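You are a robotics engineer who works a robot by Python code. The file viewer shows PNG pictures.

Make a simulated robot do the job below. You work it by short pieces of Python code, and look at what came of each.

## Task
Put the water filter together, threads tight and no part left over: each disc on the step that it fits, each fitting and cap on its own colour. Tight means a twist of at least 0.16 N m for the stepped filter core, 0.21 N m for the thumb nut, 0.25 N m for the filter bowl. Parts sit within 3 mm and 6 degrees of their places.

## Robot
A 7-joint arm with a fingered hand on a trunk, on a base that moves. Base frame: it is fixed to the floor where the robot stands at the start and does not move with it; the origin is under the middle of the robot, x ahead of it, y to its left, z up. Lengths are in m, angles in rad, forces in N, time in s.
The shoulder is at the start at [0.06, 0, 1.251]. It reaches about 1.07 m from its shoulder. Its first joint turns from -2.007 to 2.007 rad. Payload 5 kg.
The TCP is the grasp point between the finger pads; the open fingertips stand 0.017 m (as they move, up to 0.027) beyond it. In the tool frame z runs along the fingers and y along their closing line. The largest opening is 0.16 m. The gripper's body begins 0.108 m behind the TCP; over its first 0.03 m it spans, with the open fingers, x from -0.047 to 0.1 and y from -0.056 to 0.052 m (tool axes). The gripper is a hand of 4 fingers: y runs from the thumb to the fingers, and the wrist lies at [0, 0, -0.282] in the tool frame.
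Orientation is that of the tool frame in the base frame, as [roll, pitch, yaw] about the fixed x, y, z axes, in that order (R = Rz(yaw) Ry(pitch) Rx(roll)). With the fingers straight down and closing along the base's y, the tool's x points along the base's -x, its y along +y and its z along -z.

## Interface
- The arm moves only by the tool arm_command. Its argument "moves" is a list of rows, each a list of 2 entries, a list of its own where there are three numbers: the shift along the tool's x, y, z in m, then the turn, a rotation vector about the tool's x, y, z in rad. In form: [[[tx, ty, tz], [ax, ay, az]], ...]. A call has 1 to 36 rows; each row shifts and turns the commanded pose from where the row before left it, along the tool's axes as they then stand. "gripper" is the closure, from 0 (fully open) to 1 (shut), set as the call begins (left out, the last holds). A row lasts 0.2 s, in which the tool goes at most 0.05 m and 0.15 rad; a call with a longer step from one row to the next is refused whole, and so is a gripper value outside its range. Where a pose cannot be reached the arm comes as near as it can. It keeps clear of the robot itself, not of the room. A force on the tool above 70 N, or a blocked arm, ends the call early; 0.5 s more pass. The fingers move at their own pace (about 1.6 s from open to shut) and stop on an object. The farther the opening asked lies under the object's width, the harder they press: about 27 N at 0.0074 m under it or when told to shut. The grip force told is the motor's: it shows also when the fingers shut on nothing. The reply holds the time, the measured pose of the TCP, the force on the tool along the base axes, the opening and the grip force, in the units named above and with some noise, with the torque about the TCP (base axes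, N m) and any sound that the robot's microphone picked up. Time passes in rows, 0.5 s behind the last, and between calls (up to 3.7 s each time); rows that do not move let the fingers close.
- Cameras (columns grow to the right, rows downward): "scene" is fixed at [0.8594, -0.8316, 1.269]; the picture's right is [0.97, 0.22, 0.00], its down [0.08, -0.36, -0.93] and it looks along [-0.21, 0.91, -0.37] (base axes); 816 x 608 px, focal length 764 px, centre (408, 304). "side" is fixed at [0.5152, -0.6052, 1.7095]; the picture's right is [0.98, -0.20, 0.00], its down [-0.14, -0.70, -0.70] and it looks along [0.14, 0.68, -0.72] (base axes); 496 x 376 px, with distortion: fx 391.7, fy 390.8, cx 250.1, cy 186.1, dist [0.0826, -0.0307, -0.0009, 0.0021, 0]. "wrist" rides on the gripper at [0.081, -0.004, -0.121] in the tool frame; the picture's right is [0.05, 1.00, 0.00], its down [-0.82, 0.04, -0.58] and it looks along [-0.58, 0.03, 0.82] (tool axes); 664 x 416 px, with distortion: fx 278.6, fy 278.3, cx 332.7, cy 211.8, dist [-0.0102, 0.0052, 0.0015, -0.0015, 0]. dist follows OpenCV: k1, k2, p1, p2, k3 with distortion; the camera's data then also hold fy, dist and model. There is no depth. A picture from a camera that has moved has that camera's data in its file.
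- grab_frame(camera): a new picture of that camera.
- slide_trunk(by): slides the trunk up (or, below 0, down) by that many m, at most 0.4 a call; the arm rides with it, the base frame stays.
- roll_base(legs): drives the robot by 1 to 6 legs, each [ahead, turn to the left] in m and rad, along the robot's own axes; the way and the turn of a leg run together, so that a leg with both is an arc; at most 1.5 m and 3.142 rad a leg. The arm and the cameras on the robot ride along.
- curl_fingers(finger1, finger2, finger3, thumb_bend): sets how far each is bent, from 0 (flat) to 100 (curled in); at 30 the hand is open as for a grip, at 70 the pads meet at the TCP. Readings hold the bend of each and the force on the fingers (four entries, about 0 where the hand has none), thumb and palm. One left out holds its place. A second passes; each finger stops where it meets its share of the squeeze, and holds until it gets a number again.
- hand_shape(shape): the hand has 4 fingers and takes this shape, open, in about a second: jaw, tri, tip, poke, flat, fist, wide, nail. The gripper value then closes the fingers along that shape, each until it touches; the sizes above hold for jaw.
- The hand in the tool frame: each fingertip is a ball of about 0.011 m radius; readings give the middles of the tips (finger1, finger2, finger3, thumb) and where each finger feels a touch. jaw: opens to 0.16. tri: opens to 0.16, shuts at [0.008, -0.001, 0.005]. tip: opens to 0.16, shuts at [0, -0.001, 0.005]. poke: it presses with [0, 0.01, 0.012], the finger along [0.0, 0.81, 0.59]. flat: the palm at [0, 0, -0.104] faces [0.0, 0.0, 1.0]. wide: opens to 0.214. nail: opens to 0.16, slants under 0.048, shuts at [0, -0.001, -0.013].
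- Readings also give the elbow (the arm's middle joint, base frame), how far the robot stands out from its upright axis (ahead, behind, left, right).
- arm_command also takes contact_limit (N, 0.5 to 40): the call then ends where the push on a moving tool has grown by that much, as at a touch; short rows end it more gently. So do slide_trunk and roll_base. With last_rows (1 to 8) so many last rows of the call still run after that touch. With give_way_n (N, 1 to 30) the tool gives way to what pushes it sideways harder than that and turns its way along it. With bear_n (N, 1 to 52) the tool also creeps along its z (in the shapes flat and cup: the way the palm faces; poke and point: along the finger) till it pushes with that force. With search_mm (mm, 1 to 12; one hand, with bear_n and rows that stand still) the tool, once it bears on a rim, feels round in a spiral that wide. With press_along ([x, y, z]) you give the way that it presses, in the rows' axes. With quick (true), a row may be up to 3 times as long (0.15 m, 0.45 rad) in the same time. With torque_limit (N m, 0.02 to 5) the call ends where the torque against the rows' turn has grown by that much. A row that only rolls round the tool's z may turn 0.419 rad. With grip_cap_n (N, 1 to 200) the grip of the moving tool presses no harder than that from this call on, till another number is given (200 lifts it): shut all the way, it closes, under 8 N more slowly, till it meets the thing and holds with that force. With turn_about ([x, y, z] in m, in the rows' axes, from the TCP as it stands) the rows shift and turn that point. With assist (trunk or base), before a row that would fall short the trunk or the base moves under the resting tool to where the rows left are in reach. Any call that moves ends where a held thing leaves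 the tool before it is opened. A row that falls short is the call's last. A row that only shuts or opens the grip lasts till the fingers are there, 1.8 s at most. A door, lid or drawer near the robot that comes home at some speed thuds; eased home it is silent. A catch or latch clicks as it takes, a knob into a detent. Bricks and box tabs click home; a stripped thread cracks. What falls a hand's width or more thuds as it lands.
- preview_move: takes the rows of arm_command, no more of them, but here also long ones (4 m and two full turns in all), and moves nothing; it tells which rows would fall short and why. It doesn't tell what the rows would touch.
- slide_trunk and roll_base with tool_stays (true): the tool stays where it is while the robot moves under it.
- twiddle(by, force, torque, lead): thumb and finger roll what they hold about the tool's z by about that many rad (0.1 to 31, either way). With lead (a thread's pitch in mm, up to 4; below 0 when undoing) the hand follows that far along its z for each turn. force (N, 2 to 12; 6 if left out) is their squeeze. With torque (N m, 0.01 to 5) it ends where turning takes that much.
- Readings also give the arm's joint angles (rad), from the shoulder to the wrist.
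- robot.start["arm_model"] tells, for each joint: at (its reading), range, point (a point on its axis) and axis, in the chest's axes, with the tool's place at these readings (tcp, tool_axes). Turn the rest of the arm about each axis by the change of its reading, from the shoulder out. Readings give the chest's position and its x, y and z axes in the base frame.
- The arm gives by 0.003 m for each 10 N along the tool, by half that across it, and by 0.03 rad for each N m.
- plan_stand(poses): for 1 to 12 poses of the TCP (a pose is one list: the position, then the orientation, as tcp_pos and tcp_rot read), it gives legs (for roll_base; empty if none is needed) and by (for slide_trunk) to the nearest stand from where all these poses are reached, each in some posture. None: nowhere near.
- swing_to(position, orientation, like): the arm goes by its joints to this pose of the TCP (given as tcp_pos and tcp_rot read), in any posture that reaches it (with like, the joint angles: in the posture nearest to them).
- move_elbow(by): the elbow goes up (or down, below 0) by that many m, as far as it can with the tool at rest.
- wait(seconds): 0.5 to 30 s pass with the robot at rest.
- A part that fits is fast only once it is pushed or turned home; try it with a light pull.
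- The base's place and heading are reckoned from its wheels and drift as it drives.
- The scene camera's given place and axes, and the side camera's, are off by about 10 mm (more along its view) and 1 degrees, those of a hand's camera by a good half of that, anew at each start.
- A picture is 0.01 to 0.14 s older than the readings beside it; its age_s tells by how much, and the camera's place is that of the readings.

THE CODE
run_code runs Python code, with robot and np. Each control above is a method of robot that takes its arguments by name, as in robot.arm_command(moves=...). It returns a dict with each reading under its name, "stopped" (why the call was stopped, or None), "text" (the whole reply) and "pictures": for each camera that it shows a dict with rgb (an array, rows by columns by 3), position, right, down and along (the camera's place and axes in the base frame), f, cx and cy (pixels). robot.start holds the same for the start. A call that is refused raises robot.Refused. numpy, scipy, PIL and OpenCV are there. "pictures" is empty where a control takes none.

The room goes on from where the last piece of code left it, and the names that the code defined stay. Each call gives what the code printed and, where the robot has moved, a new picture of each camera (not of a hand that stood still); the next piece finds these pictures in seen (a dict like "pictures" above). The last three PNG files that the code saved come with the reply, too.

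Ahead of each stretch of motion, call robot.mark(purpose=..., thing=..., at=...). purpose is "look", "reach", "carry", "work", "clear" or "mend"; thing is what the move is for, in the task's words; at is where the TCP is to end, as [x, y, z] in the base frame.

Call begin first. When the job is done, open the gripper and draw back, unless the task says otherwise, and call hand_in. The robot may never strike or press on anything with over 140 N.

Request:
begin()

```text
The code runs in /workdir/runs/start0.
clock: 0.0
tcp_pos: [0.4566, -0.2551, 1.1085]
tcp_rot: [3.141, -0.001, -3.141]
contact_force: [-0.8, -0.2, -0.5]
moment: [-0.03, 0.0, 0.02]
opening: 0.16
grasp_force: 0.1
shape: jaw
bend: [30.0, 30.0, 30.0, 30.0]
finger forces: [0.0, 0.0, 0.0, 0.0, 0.0, 0.0]
fingertips: [[0.0295, 0.091, 0.0067], [0.0001, 0.0903, 0.0074], [-0.0298, 0.0906, 0.0065], [0.0, -0.0917, 0.004]]
joint angles: [0.304, 0.291, -0.307, 1.988, -0.162, 1.028, -2.517]
elbow: [0.1985, -0.0537, 1.6107]
trunk travel left (down, up): [-0.86, 0.13]
robot x, y, heading: [-0.0, -0.0009, -0.003]
stands out: [0.523, 0.302, 0.345, 0.364]
chest position: [0.0004, 0.0002, 1.2499]
chest axes: [[1.0, 0.0, 0.0], [0.0, 1.0, 0.0], [0.0, 0.0, 1.0]]
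at 0 s; pictures: scene, wrist, side
```

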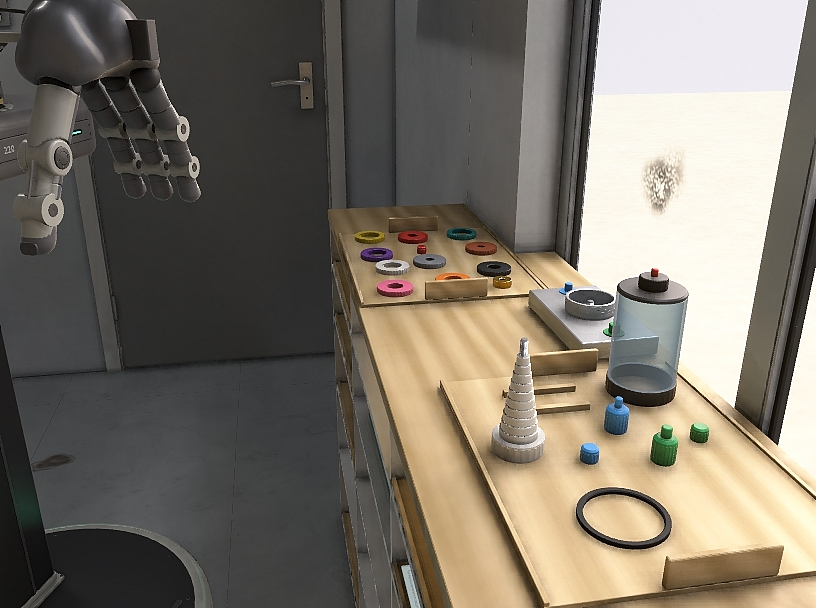

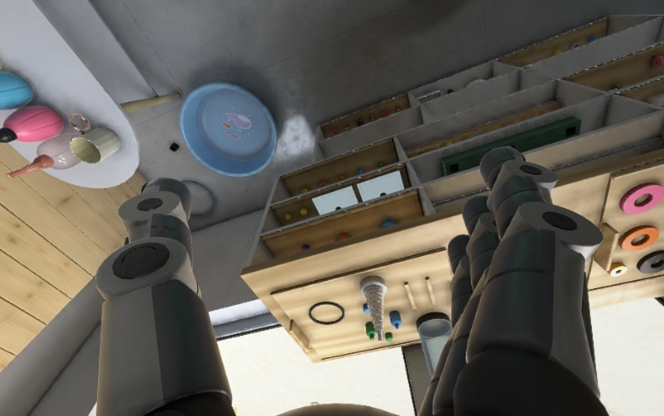

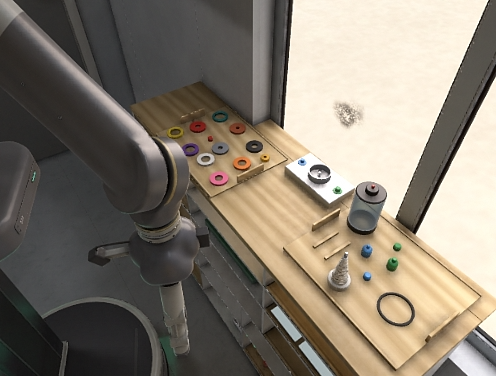

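```python
import numpy as np, cv2, json
from PIL import Image
print(robot.start.keys())
for k,v in robot.start.items():
    if k not in('pictures','text'): print(k,v)
P=robot.start['pictures']
for c in P:
    print(c,{k:(v if k!='rgb' else v.shape) for k,v in P[c].items()})
def crop(img,x0,y0,x1,y1,s,name):
    im=Image.fromarray(img[y0:y1,x0:x1]).resize(((x1-x0)*s,(y1-y0)*s),Image.LANCZOS); im.save(name)
crop(P['scene']['rgb'],330,195,560,315,5,'a.png')
crop(P['scene']['rgb'],470,250,730,480,4,'b.png')
crop(P['side']['rgb'],150,90,450,350,4,'c.png')
```

```text
dict_keys(['stopped', 'text', 'clock', 'tcp_pos', 'tcp_rot', 'contact_force', 'moment', 'opening', 'grasp_force', 'shape', 'bend', 'finger forces', 'fingertips', 'joint angles', 'elbow', 'trunk travel left (down, up)', 'robot x, y, heading', 'stands out', 'chest position', 'chest axes', 'pictures', 'arm_model'])
stopped None
clock 0.0
tcp_pos [0.4566, -0.2551, 1.1085]
tcp_rot [3.141, -0.001, -3.141]
contact_force [-0.8, -0.2, -0.5]
moment [-0.03, 0.0, 0.02]
opening 0.16
grasp_force 0.1
shape jaw
bend [30.0, 30.0, 30.0, 30.0]
finger forces [0.0, 0.0, 0.0, 0.0, 0.0, 0.0]
fingertips [[0.0295, 0.091, 0.0067], [0.0001, 0.0903, 0.0074], [-0.0298, 0.0906, 0.0065], [0.0, -0.0917, 0.004]]
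joint angles [0.304, 0.291, -0.307, 1.988, -0.162, 1.028, -2.517]
elbow [0.1985, -0.0537, 1.6107]
trunk travel left (down, up) [-0.86, 0.13]
robot x, y, heading [-0.0, -0.0009, -0.003]
stands out [0.523, 0.302, 0.345, 0.364]
chest position [0.0004, 0.0002, 1.2499]
chest axes [[1.0, 0.0, 0.0], [0.0, 1.0, 0.0], [0.0, 0.0, 1.0]]
arm_model {'at': [0.30351, 0.2906, -0.30735, 1.98793, -0.16179, 1.0273, -2.51694], 'range': [[-1.95477, 1.95477], [-0.31416, 2.70526], [-2.56563, 2.56563], [0.03491, 2.56563], [-2.86234, 2.86234], [-2.86234, 2.86234], [-3.00197, 3.00197]], 'point': [[0.06, 0.0, -0.0999], [0.0599, 0.0, 0.0001], [0.0917, -0.0099, 0.1113], [0.1966, -0.0553, 0.3599], [0.2949, -0.1277, 0.3099], [0.4562, -0.2557, 0.1394], [0.4562, -0.2557, 0.0694]], 'axis': [[0.0, 0.0, -1.0], [0.2989, 0.9543, 0.0], [0.2735, -0.0856, 0.9581], [0.5615, 0.8229, -0.0867], [0.6032, -0.4788, -0.6378], [0.7025, 0.5065, -0.4999], [0.0003, 0.0001, -1.0]], 'slides': [False, False, False, False, False, False, False], 'tcp': [0.4562, -0.2556, -0.1423], 'tool_axes': [[-1.0, -0.0001, -0.0003], [-0.0001, 1.0, 0.0001], [0.0003, 0.0001, -1.0]]}
scene {'position': array([ 0.8594, -0.8316,  1.269 ]), 'right': array([0.9746, 0.2238, 0.    ]), 'down': array([ 0.082 , -0.3571, -0.9305]), 'along': array([-0.2082,  0.9069, -0.3664]), 'f': 763.8, 'cx': 408.0, 'cy': 304.0, 'age_s': 0.047, 'rgb': (608, 816, 3)}
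wrist {'position': array([ 0.3752, -0.2603,  1.2303]), 'right': array([-5.170e-02,  9.987e-01, -4.000e-04]), 'down': array([0.8145, 0.0425, 0.5785]), 'along': array([ 0.5779,  0.0295, -0.8157]), 'f': 278.6, 'cx': 332.7, 'cy': 211.8, 'fy': 278.3, 'dist': array([-0.0102,  0.0052,  0.0015, -0.0015,  0.    ]), 'model': 'radial', 'age_s': 0.04, 'rgb': (416, 664, 3)}
side {'position': array([ 0.5152, -0.6052,  1.7095]), 'right': array([ 0.9805, -0.1965,  0.    ]), 'down': array([-0.1411, -0.7043, -0.6957]), 'along': array([ 0.1367,  0.6822, -0.7183]), 'f': 391.7, 'cx': 250.1, 'cy': 186.1, 'fy': 390.8, 'dist': array([ 0.0826, -0.0307, -0.0009,  0.0021,  0.    ]), 'model': 'radial', 'age_s': 0.033, 'rgb': (376, 496, 3)}
at 0 s; pictures: a.png, b.png, c.png
```

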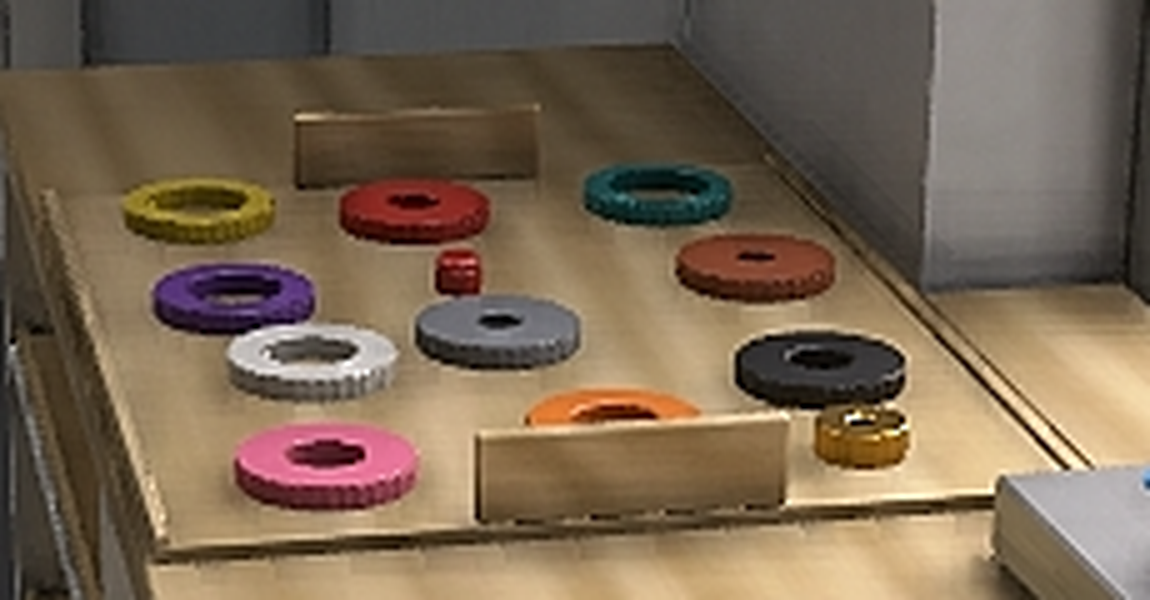

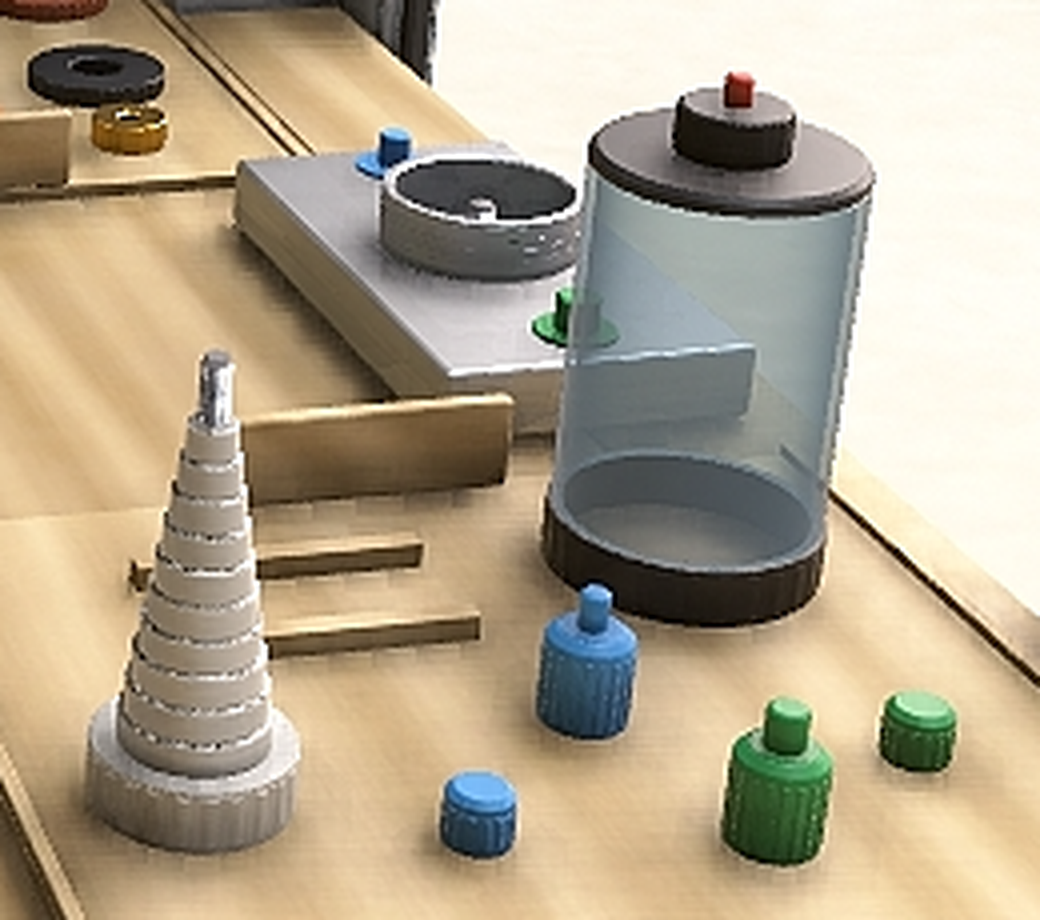

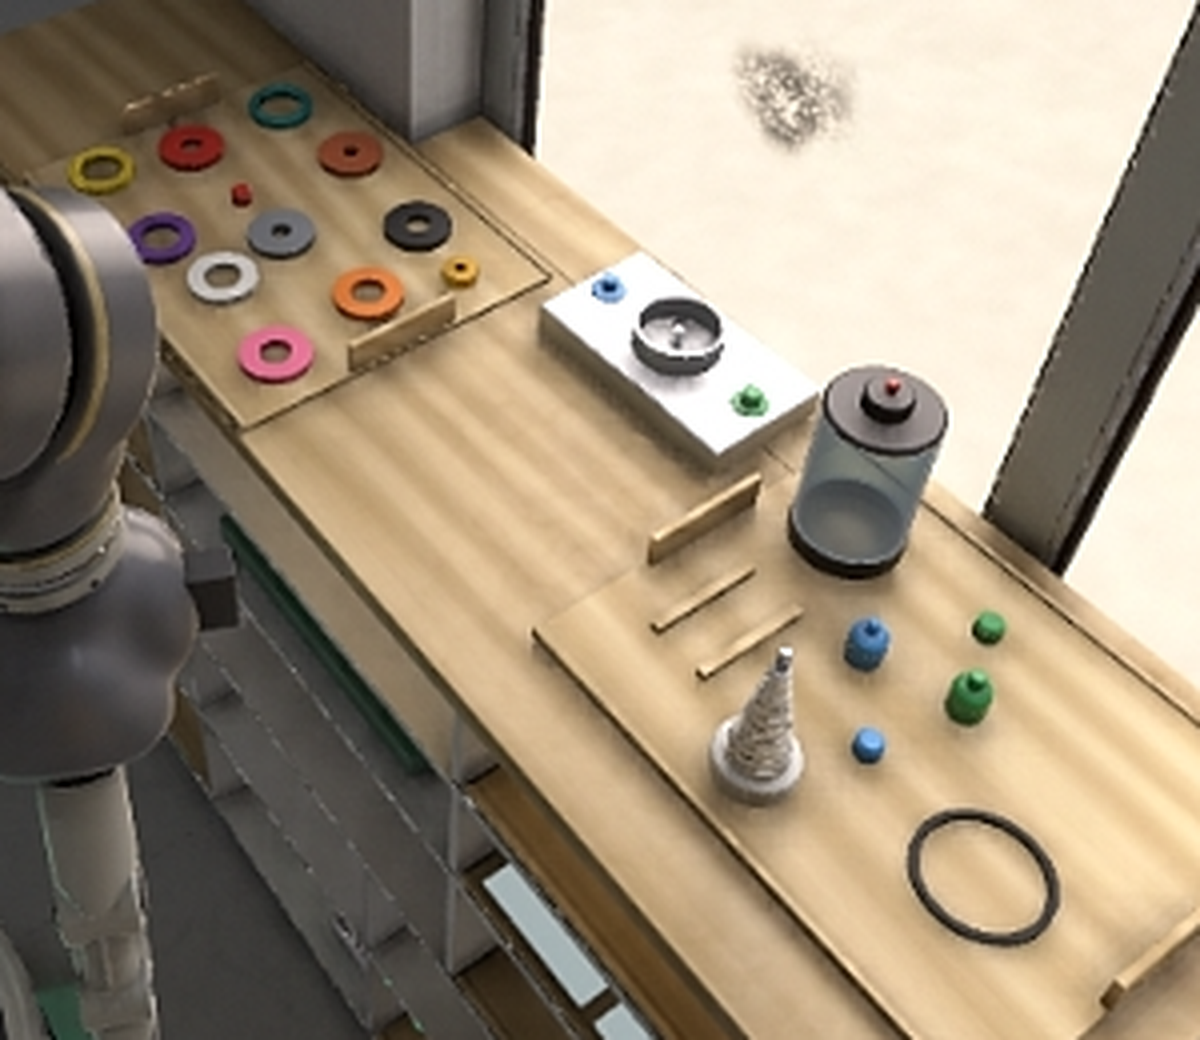

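```python
import time
from scipy.spatial.transform import Rotation as Rot
from scipy.optimize import least_squares
np.set_printoptions(precision=4,suppress=True,linewidth=160)
def avg(cam,n=8):
    fr=[]
    for i in range(n):
        r=robot.grab_frame(camera=cam); p=r['pictures'][cam]; fr.append(p)
    q=dict(fr[-1]); q['rgb']=np.mean([f['rgb'].astype(float) for f in fr],0).round().astype(np.uint8)
    for k in('position','right','down','along'): q[k]=np.mean([f[k] for f in fr],0)
    return q,r
t=time.time()
S0,r=avg('scene'); D0,r=avg('side'); W0,r=avg('wrist')
print(time.time()-t, r['text'])
Image.fromarray(S0['rgb']).save('S0.png');Image.fromarray(D0['rgb']).save('D0.png');Image.fromarray(W0['rgb']).save('W0.png')
from PIL import ImageDraw
def zoom(img,x0,y0,x1,y1,s,name,grid=10,pts=None,lines=None,gamma=1.0):
    x0,y0,x1,y1=[int(v) for v in (x0,y0,x1,y1)]
    x0=max(x0,0);y0=max(y0,0);x1=min(x1,img.shape[1]);y1=min(y1,img.shape[0])
    sub=img[y0:y1,x0:x1]
    if gamma!=1: sub=(255*(sub/255.)**gamma).astype(np.uint8)
    im=Image.fromarray(sub).resize(((x1-x0)*s,(y1-y0)*s),Image.BICUBIC); d=ImageDraw.Draw(im)
    T=lambda p:((p[0]-x0+.5)*s,(p[1]-y0+.5)*s)
    if grid:
        for x in range((x0//grid+1)*grid,x1,grid):
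            X=T((x,0))[0]; d.line([X,0,X,8],fill=(255,0,0)); d.text((X+2,8),str(x),fill=(255,0,0))
        for y in range((y0//grid+1)*grid,y1,grid):
            Y=T((0,y))[1]; d.line([0,Y,8,Y],fill=(255,0,0)); d.text((10,Y-5),str(y),fill=(255,0,0))
    if pts is not None:
        for p in pts:
            X,Y=T(p); d.line([X-4,Y,X+4,Y],fill=(0,255,0)); d.line([X,Y-4,X,Y+4],fill=(0,255,0))
    if lines is not None:
        for L in lines:
            d.line([T(p) for p in L],fill=(0,255,0),width=1)
    if name: im.save(name)
    return im
zoom(S0['rgb'],345,215,525,305,7,'a.png')
zoom(S0['rgb'],520,260,700,410,7,'b.png')
zoom(S0['rgb'],480,325,720,560,5,'c.png')
```

```text
8.735028266906738 taken
at 0 s; pictures: a.png, b.png, c.png
```

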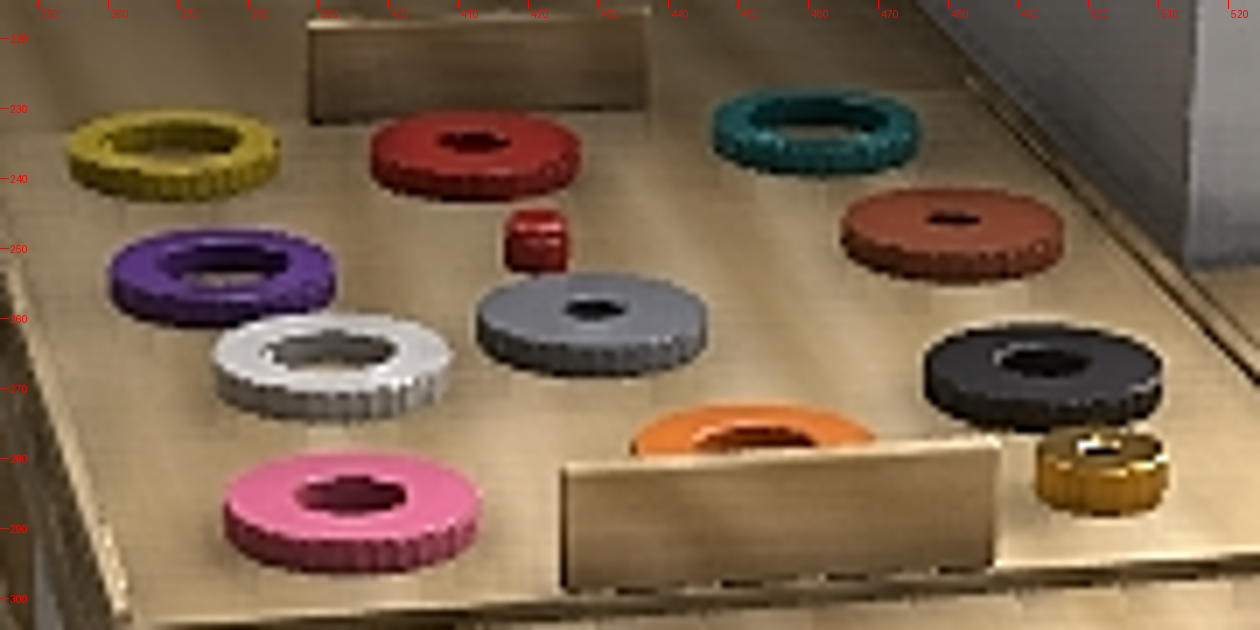

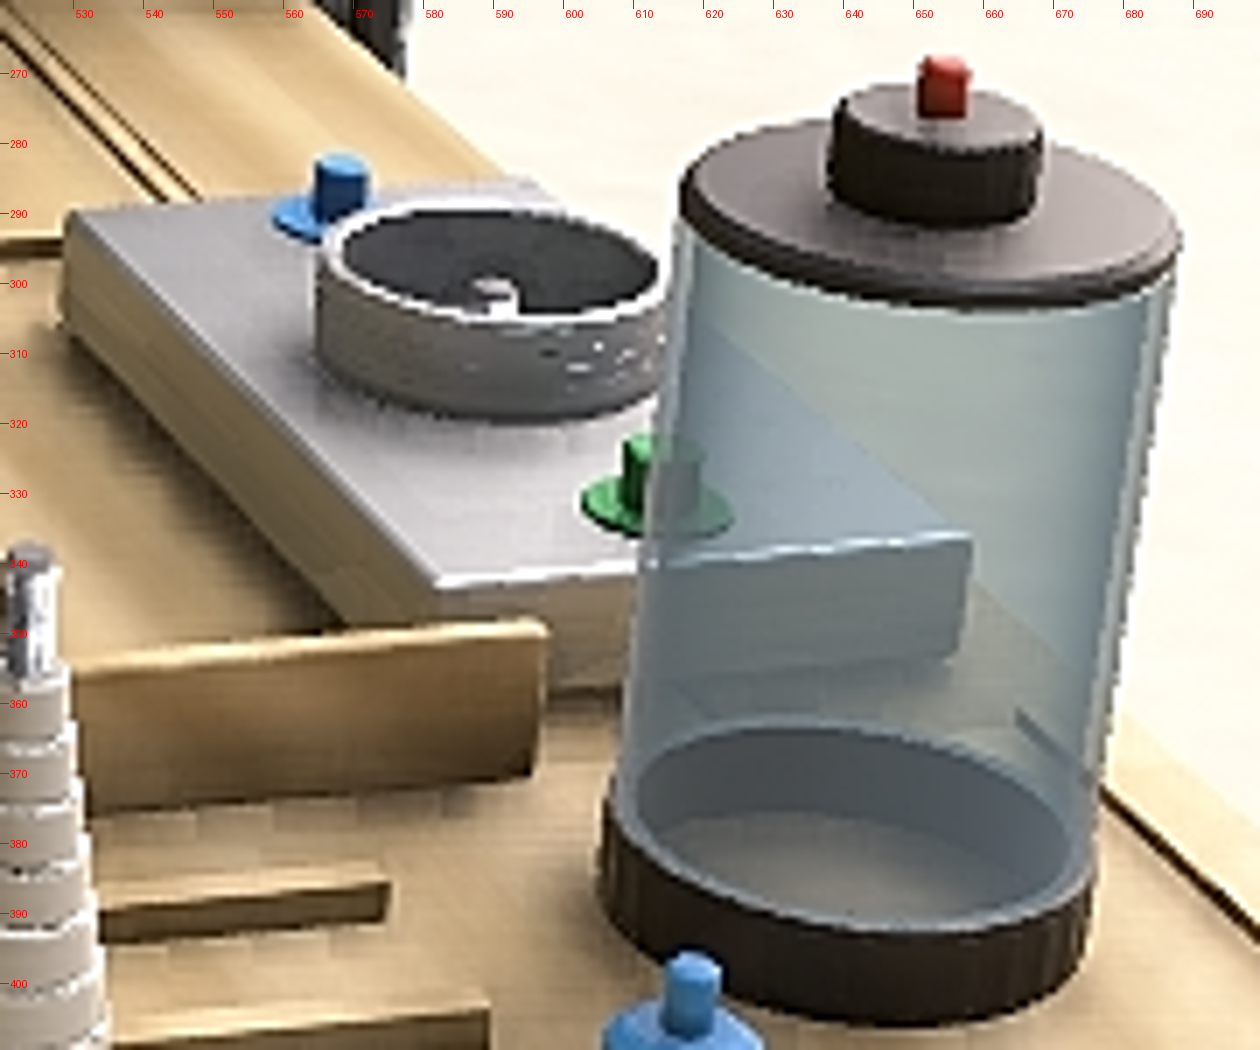

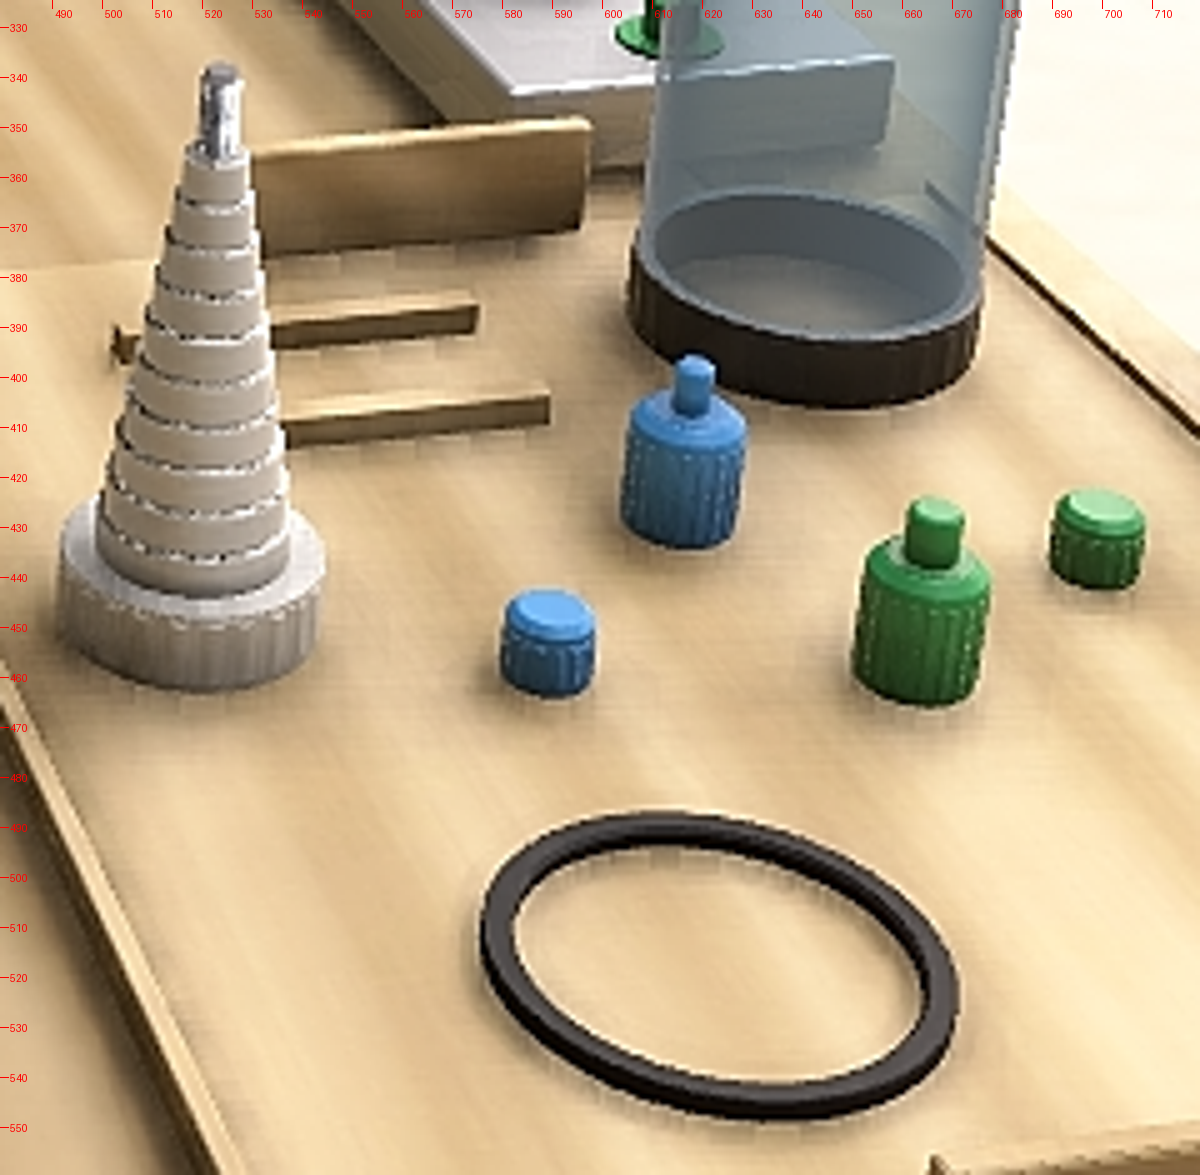

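```python
zoom(D0['rgb'],160,100,300,200,9,'a.png')
zoom(D0['rgb'],275,145,425,335,7,'b.png')
zoom(W0['rgb'],290,170,664,370,4,'c.png')
```

```text
at 0 s; pictures: a.png, b.png, c.png
```

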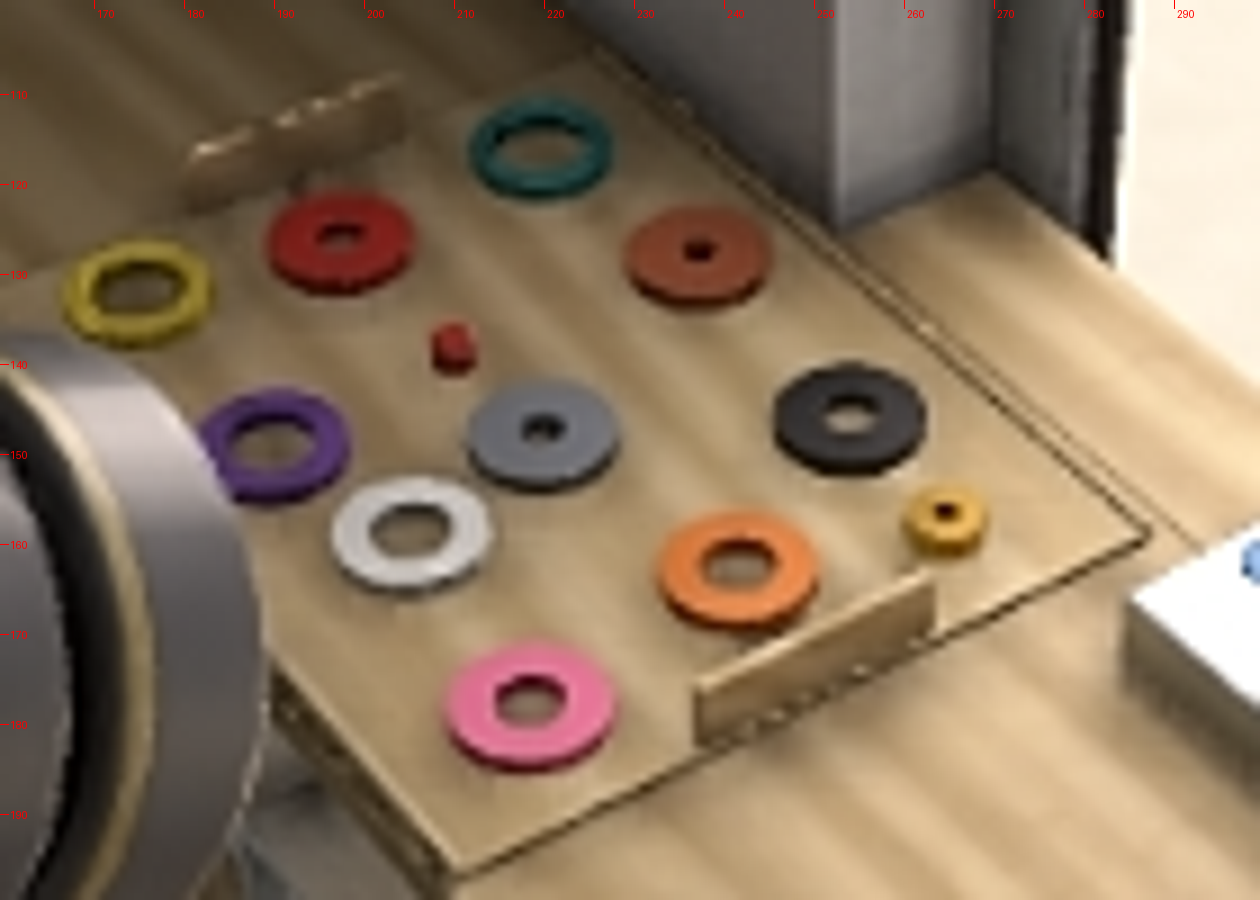

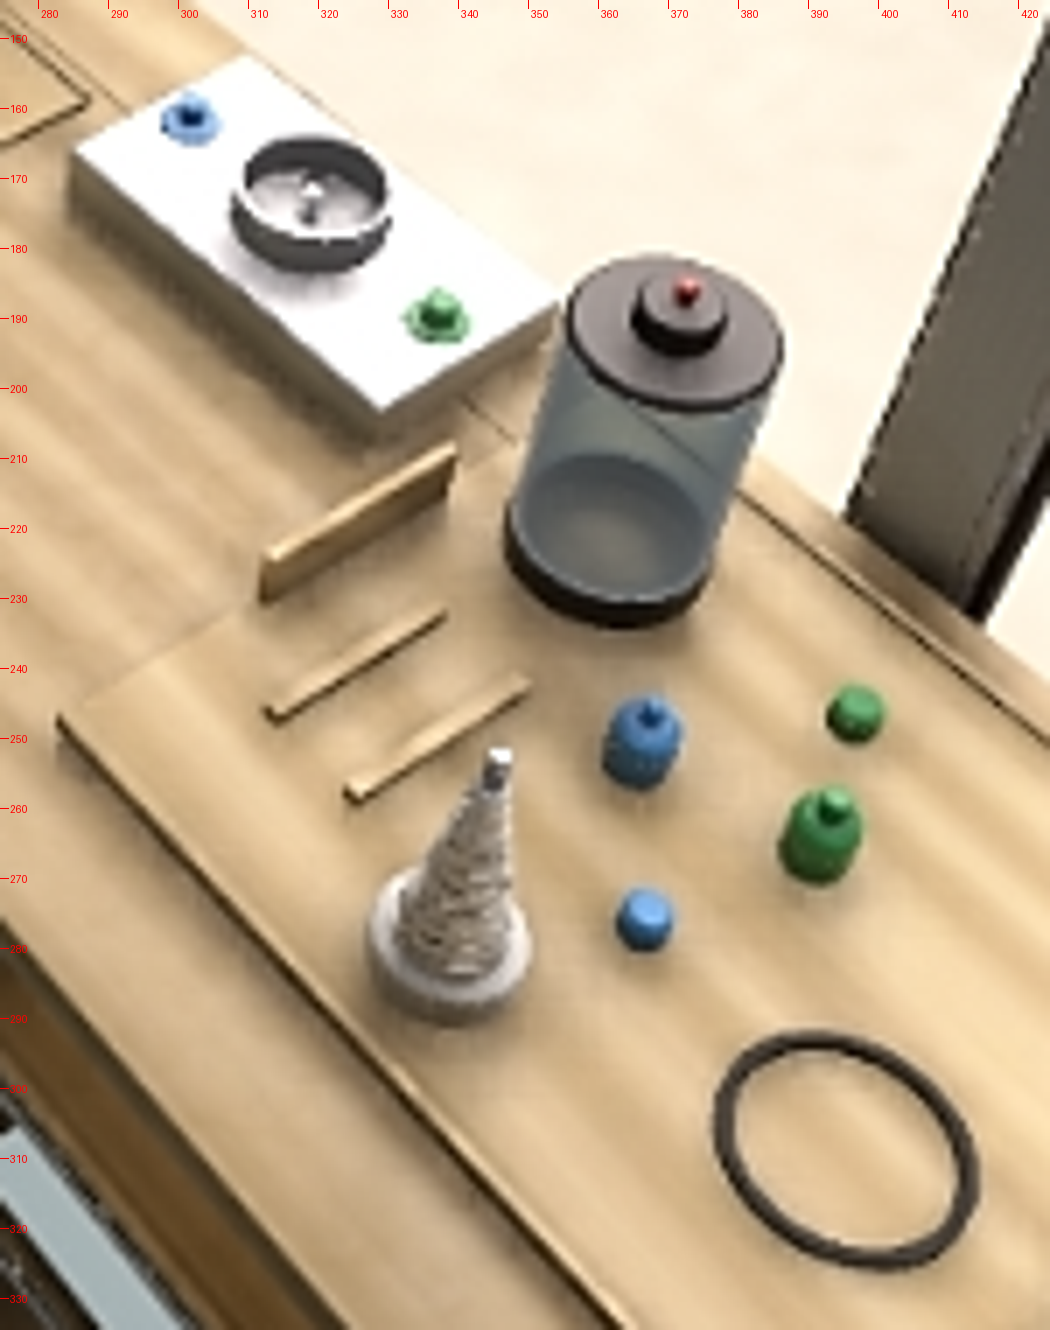

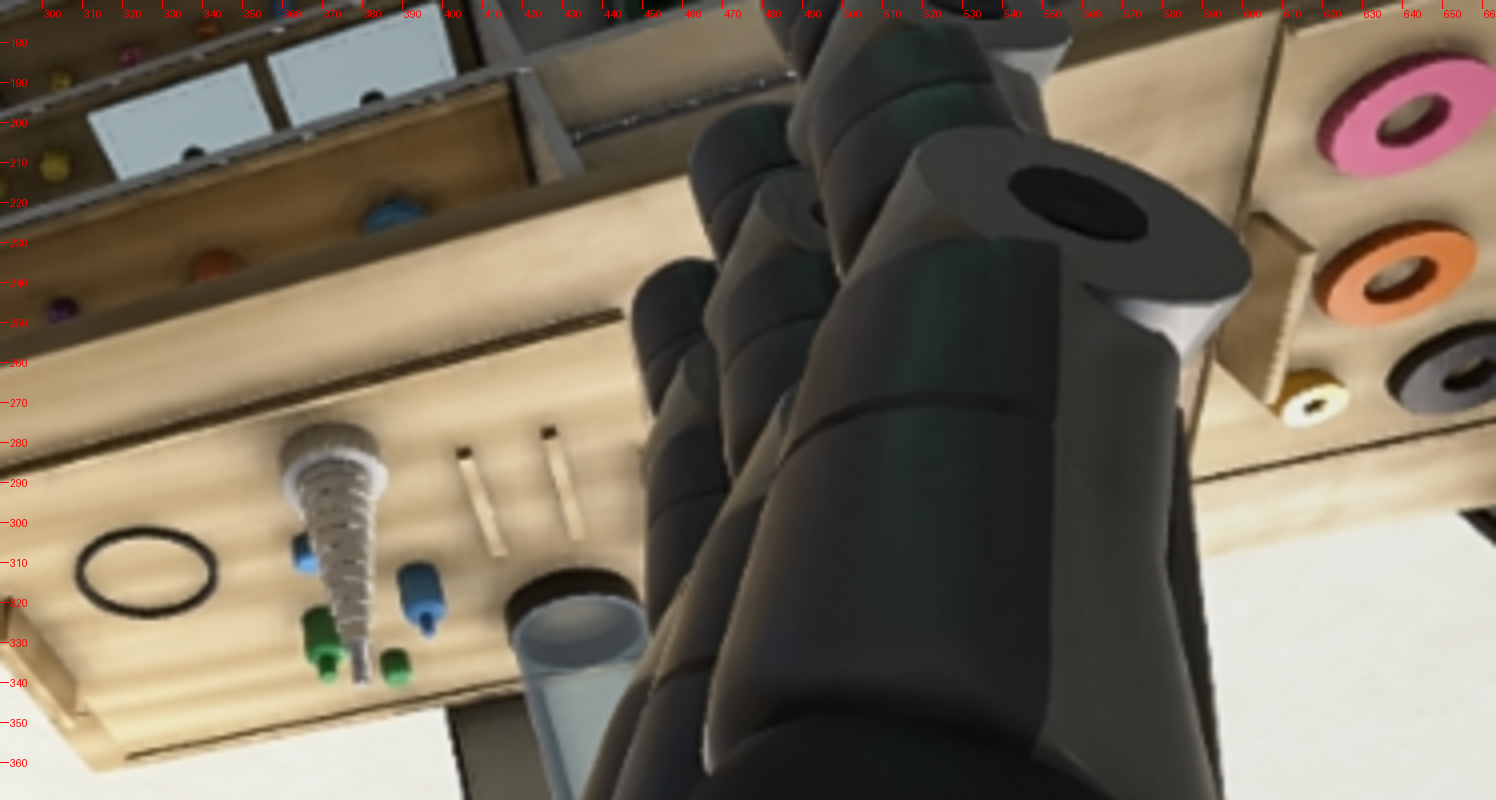

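```python
def camR(c):
    R=np.array([c['right'],c['down'],c['along']],float); u,_,v=np.linalg.svd(R); return u@v
def proj(c,X):
    X=np.atleast_2d(X); q=(X-c['position'])@camR(c).T; x=q[:,0]/q[:,2]; y=q[:,1]/q[:,2]
    d=c.get('dist')
    if d is not None:
        r2=x*x+y*y; k=1+d[0]*r2+d[1]*r2*r2+d[4]*r2**3
        x,y=x*k+2*d[2]*x*y+d[3]*(r2+2*x*x), y*k+d[2]*(r2+2*y*y)+2*d[3]*x*y
    return np.c_[c['f']*x+c['cx']-.5, c.get('fy',c['f'])*y+c['cy']-.5]   # pixel-centre coordinates
def ray(c,uv):
    uv=np.atleast_2d(np.array(uv,float))+.5
    K=np.array([[c['f'],0,c['cx']],[0,c.get('fy',c['f']),c['cy']],[0,0,1]])
    d=np.array(c.get('dist',np.zeros(5)),float)
    n=cv2.undistortPoints(uv.reshape(-1,1,2),K,d).reshape(-1,2)
    v=np.c_[n,np.ones(len(n))]@camR(c); return v/np.linalg.norm(v,axis=1)[:,None]
def onz(c,uv,z):
    v=ray(c,uv); return c['position']+v*((z-c['position'][2])/v[:,2])[:,None]
def tri(obs):
    A=np.zeros((3,3));b=np.zeros(3)
    for c,uv in obs:
        v=ray(c,uv)[0]; M=np.eye(3)-np.outer(v,v); A+=M; b+=M@c['position']
    return np.linalg.solve(A,b)
def adj(c,p):
    q=dict(c); R=Rot.from_rotvec(p[3:6]).as_matrix(); q['position']=c['position']+p[:3]
    M=camR(c)@R.T; q['right'],q['down'],q['along']=M; return q
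def Z(x0,y0,s,d): return {k:(x0+v[0]/s-.5,y0+v[1]/s-.5) for k,v in d.items()}
oS={};oD={};oW={}
oS.update(Z(345,215,7,dict(yellow=(176,143),red=(473,141),teal=(816,119),brown=(953,218),purple=(224,265),gray=(594,309),white=(331,351),black=(1043,360),orange=(755,440),pink=(351,494),nut=(1103,448),rcap=(537,218))))
oD.update(Z(160,100,9,dict(yellow=(138,287),red=(341,236),teal=(541,143),brown=(698,251),purple=(273,440),gray=(543,428),white=(411,529),black=(850,413),orange=(739,563),pink=(531,700),nut=(945,511),rcap=(453,336))))
oW.update(Z(290,170,4,dict(pink=(1413,120),orange=(1400,279),black=(1472,374),nut=(1316,405),core=(362,678),bfit=(428,630),gfit=(328,676),gcap=(396,675),ring=(146,572))))
oS.update(Z(480,325,5,dict(core=(220,70),bfit=(695,365),gfit=(936,510),bcap=(549,608),gcap=(1100,508),ring=(718,955))))
oD.update(Z(275,145,7,dict(core=(499,757),bfit=(651,706),gfit=(835,798),bcap=(646,908),gcap=(857,704),ring=(845,1146),vent=(686,286),stud=(312,189),bport=(191,103),gport=(438,298),h1=(75,150),h2=(250,53),h3=(560,302),h4=(382,410))))
oS.update(Z(520,260,7,dict(vent=(945,65),stud=(494,288),bport=(342,162),gport=(650,440),h1=(70,212),h2=(530,178),h3=(972,535),h4=(437,583))))
names=list(oS)
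X0=np.array([tri([(S0,oS[n]),(D0,oD[n])]) for n in names])
discs='teal yellow purple white orange pink black red gray brown'.split()
def res(p):
    cs=[adj(c,p[6*i:6*i+6]) for i,c in enumerate((S0,D0,W0))]; X=p[18:].reshape(-1,3); r=[]
    for c,o in zip(cs,(oS,oD,oW)):
        idx=[i for i,n in enumerate(names) if n in o]
        r+=list(((proj(c,X[idx])-np.array([o[names[i]] for i in idx]))/0.4).ravel())
    for i,(a,b) in enumerate(((.007,.012),(.007,.012),(.004,.007))):
        r+=list(p[6*i:6*i+3]/a)+list(p[6*i+3:6*i+6]/b)
    z=np.array([X[names.index(n),2] for n in discs]); r+=list((z-z.mean())/.0003)
    z=np.array([X[names.index(n),2] for n in('h1','h2','h3','h4')]); r+=list((z-z.mean())/.0003)
    return np.array(r)
s=least_squares(res,np.r_[np.zeros(18),X0.ravel()]); print(s.cost,s.x[:18].reshape(3,6))
X=s.x[18:].reshape(-1,3); PT=dict(zip(names,X))
for n,a,b in zip(names,X0,X): print(n,a,b)
Sc=adj(S0,s.x[:6]);Dc=adj(D0,s.x[6:12])
```

```text
10.01216507703473 [[ 0.0069  0.0001  0.0026 -0.0037 -0.0005  0.0078]
 [-0.0019  0.0001 -0.0067 -0.0002  0.004  -0.0053]
 [-0.0016 -0.0001  0.0014  0.0005  0.0023 -0.0042]]
yellow [0.475  0.5147 0.8577] [0.4752 0.5028 0.8586]
red [0.5549 0.5287 0.8597] [0.5538 0.5202 0.8587]
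teal [0.6411 0.5768 0.8579] [0.6398 0.5639 0.8586]
brown [0.6908 0.4937 0.8581] [0.6893 0.4823 0.8586]
purple [0.5168 0.4124 0.8581] [0.5166 0.4024 0.8586]
gray [0.6152 0.3994 0.8581] [0.6144 0.3891 0.8586]
white [0.5603 0.3525 0.8585] [0.5597 0.3436 0.8586]
black [0.7283 0.3846 0.8585] [0.7263 0.376  0.8586]
orange [0.6718 0.3092 0.86  ] [0.6704 0.3017 0.8587]
pink [0.5895 0.2561 0.859 ] [0.5887 0.2489 0.8586]
nut [0.7499 0.3222 0.8598] [0.7483 0.3127 0.8604]
rcap [0.5892 0.4533 0.8633] [0.5883 0.4431 0.8635]
core [ 0.8212 -0.1538  0.9715] [ 0.82   -0.1574  0.9701]
bfit [ 0.9191 -0.0899  0.8855] [ 0.9173 -0.0949  0.8851]
gfit [ 0.9644 -0.1388  0.8854] [ 0.9622 -0.1439  0.8853]
bcap [ 0.8924 -0.1568  0.864 ] [ 0.8908 -0.1602  0.8625]
gcap [ 1.0037 -0.0888  0.8621] [ 1.0008 -0.0947  0.8622]
ring [ 0.9236 -0.2466  0.8531] [ 0.9222 -0.2485  0.8505]
vent [0.9492 0.0092 0.9973] [0.9464 0.0017 0.9971]
stud [0.8876 0.1944 0.8835] [0.8846 0.1853 0.8838]
bport [0.8543 0.2594 0.8836] [0.8521 0.2498 0.8843]
gport [0.9169 0.1206 0.8841] [0.9138 0.1123 0.8842]
h1 [0.7992 0.2523 0.8707] [0.797  0.2446 0.8702]
h2 [0.8954 0.3015 0.8691] [0.8919 0.2897 0.8701]
h3 [0.975  0.1228 0.8688] [0.972  0.1139 0.8701]
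h4 [0.8798 0.0773 0.8702] [0.8774 0.0703 0.8701]
at 0 s; pictures: none, as the robot has not moved
```

```python
zoom(S0['rgb'],0,0,230,270,4,'a.png',grid=20,gamma=.6)
zoom(D0['rgb'],60,170,260,370,5,'b.png',grid=20,gamma=.6)
zoom(S0['rgb'],485,330,555,470,9,'c.png')
ang=np.arctan2(*(PT['h1']-PT['h4']+PT['h2']-PT['h3'])[[1,0]])-np.pi/2; print(ang,np.degrees(ang))
U=np.array([np.cos(ang),np.sin(ang),0]);V=np.array([-np.sin(ang),np.cos(ang),0])
uv=lambda p:np.c_[np.atleast_2d(p)@U,np.atleast_2d(p)@V,np.atleast_2d(p)[:,2]]
for n in names: print(n,uv(PT[n]))
print('edge',uv(onz(Sc,[(329,210),(360,308),(400,450),(450,600)],0.845)))
print('edge side',uv(onz(Dc,[(211,200),(262,266),(338,350)],0.845)))
print('wall',uv(onz(Sc,[(465,204),(516,252),(556,250),(577,270),(778,445),(735,410)],0.845)))
print('wall side',uv(onz(Dc,[(252,125),(270,118),(283,128),(396,218),(415,234)],0.845)))
print('handles',uv(onz(Sc,[(389,232),(437,230),(425,299),(486,296),(531,375),(596,371),(665,586),(780,575)],0.848)))
for n,w in dict(pink=258/7,yellow=215/7,teal=209/7,white=241/7).items():
    print(n,w*((PT[n]-Sc['position'])@Sc['along'])/Sc['f'])
for i in range(4):
    r=robot.grab_frame(camera='wrist'); print(r.keys(), r['pictures']['wrist']['position'],r['pictures']['wrist']['along'])
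```

```text
0.4300310158250098 24.638962266496577
yellow [[0.6416 0.2589 0.8586]]
red [[0.7202 0.2419 0.8587]]
teal [[0.8166 0.2458 0.8586]]
brown [[0.8276 0.151  0.8586]]
purple [[0.6373 0.1504 0.8586]]
gray [[0.7207 0.0976 0.8586]]
white [[0.6519 0.079  0.8586]]
black [[0.8169 0.0389 0.8586]]
orange [[ 0.7352 -0.0053  0.8587]]
pink [[ 0.6389 -0.0192  0.8586]]
nut [[ 0.8105 -0.0277  0.8604]]
rcap [[0.7194 0.1575 0.8635]]
core [[ 0.6797 -0.4849  0.9701]]
bfit [[ 0.7943 -0.4687  0.8851]]
gfit [[ 0.8145 -0.532   0.8853]]
bcap [[ 0.7429 -0.517   0.8625]]
gcap [[ 0.8701 -0.5033  0.8622]]
ring [[ 0.7347 -0.6103  0.8505]]
vent [[ 0.861  -0.393   0.9971]]
stud [[ 0.8813 -0.2004  0.8838]]
bport [[ 0.8786 -0.1282  0.8843]]
gport [[ 0.8774 -0.2788  0.8842]]
h1 [[ 0.8264 -0.1099  0.8702]]
h2 [[ 0.9315 -0.1085  0.8701]]
h3 [[ 0.931  -0.3017  0.8701]]
h4 [[ 0.8268 -0.3019  0.8701]]
edge [[ 0.5897  0.5083  0.845 ]
 [ 0.5771 -0.0699  0.845 ]
 [ 0.5636 -0.4604  0.845 ]
 [ 0.5621 -0.6735  0.845 ]]
edge side [[ 0.576  -0.0736  0.845 ]
 [ 0.5594 -0.3411  0.845 ]
 [ 0.5639 -0.6008  0.845 ]]
wall [[ 0.8944  0.5008  0.845 ]
 [ 0.8928  0.1435  0.845 ]
 [ 0.9685  0.1406  0.845 ]
 [ 0.9619  0.0283  0.845 ]
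 [ 0.9472 -0.5274  0.845 ]
 [ 0.9461 -0.4535  0.845 ]]
wall side [[ 0.8877  0.1448  0.845 ]
 [ 0.965   0.1391  0.845 ]
 [ 0.9652  0.0653  0.845 ]
 [ 0.955  -0.437   0.845 ]
 [ 0.9509 -0.5023  0.845 ]]
handles [[ 0.6869  0.3054  0.848 ]
 [ 0.7824  0.3005  0.848 ]
 [ 0.6782 -0.0605  0.848 ]
 [ 0.7729 -0.0665  0.848 ]
 [ 0.7496 -0.3329  0.848 ]
 [ 0.8315 -0.3383  0.848 ]
 [ 0.7288 -0.6948  0.848 ]
 [ 0.8242 -0.7014  0.848 ]]
pink 0.05737136141250676
yellow 0.05802184573364053
teal 0.05717552493333932
white 0.05773169963209943
dict_keys(['stopped', 'text', 'taken', 'pictures']) [ 0.3752 -0.2603  1.2303] [ 0.5779  0.0295 -0.8157]
dict_keys(['stopped', 'text', 'taken', 'pictures']) [ 0.3752 -0.2603  1.2303] [ 0.5779  0.0295 -0.8157]
dict_keys(['stopped', 'text', 'taken', 'pictures']) [ 0.3752 -0.2603  1.2303] [ 0.5779  0.0295 -0.8157]
dict_keys(['stopped', 'text', 'taken', 'pictures']) [ 0.3752 -0.2603  1.2303] [ 0.5779  0.0295 -0.8157]
at 0 s; pictures: a.png, b.png, c.png
```

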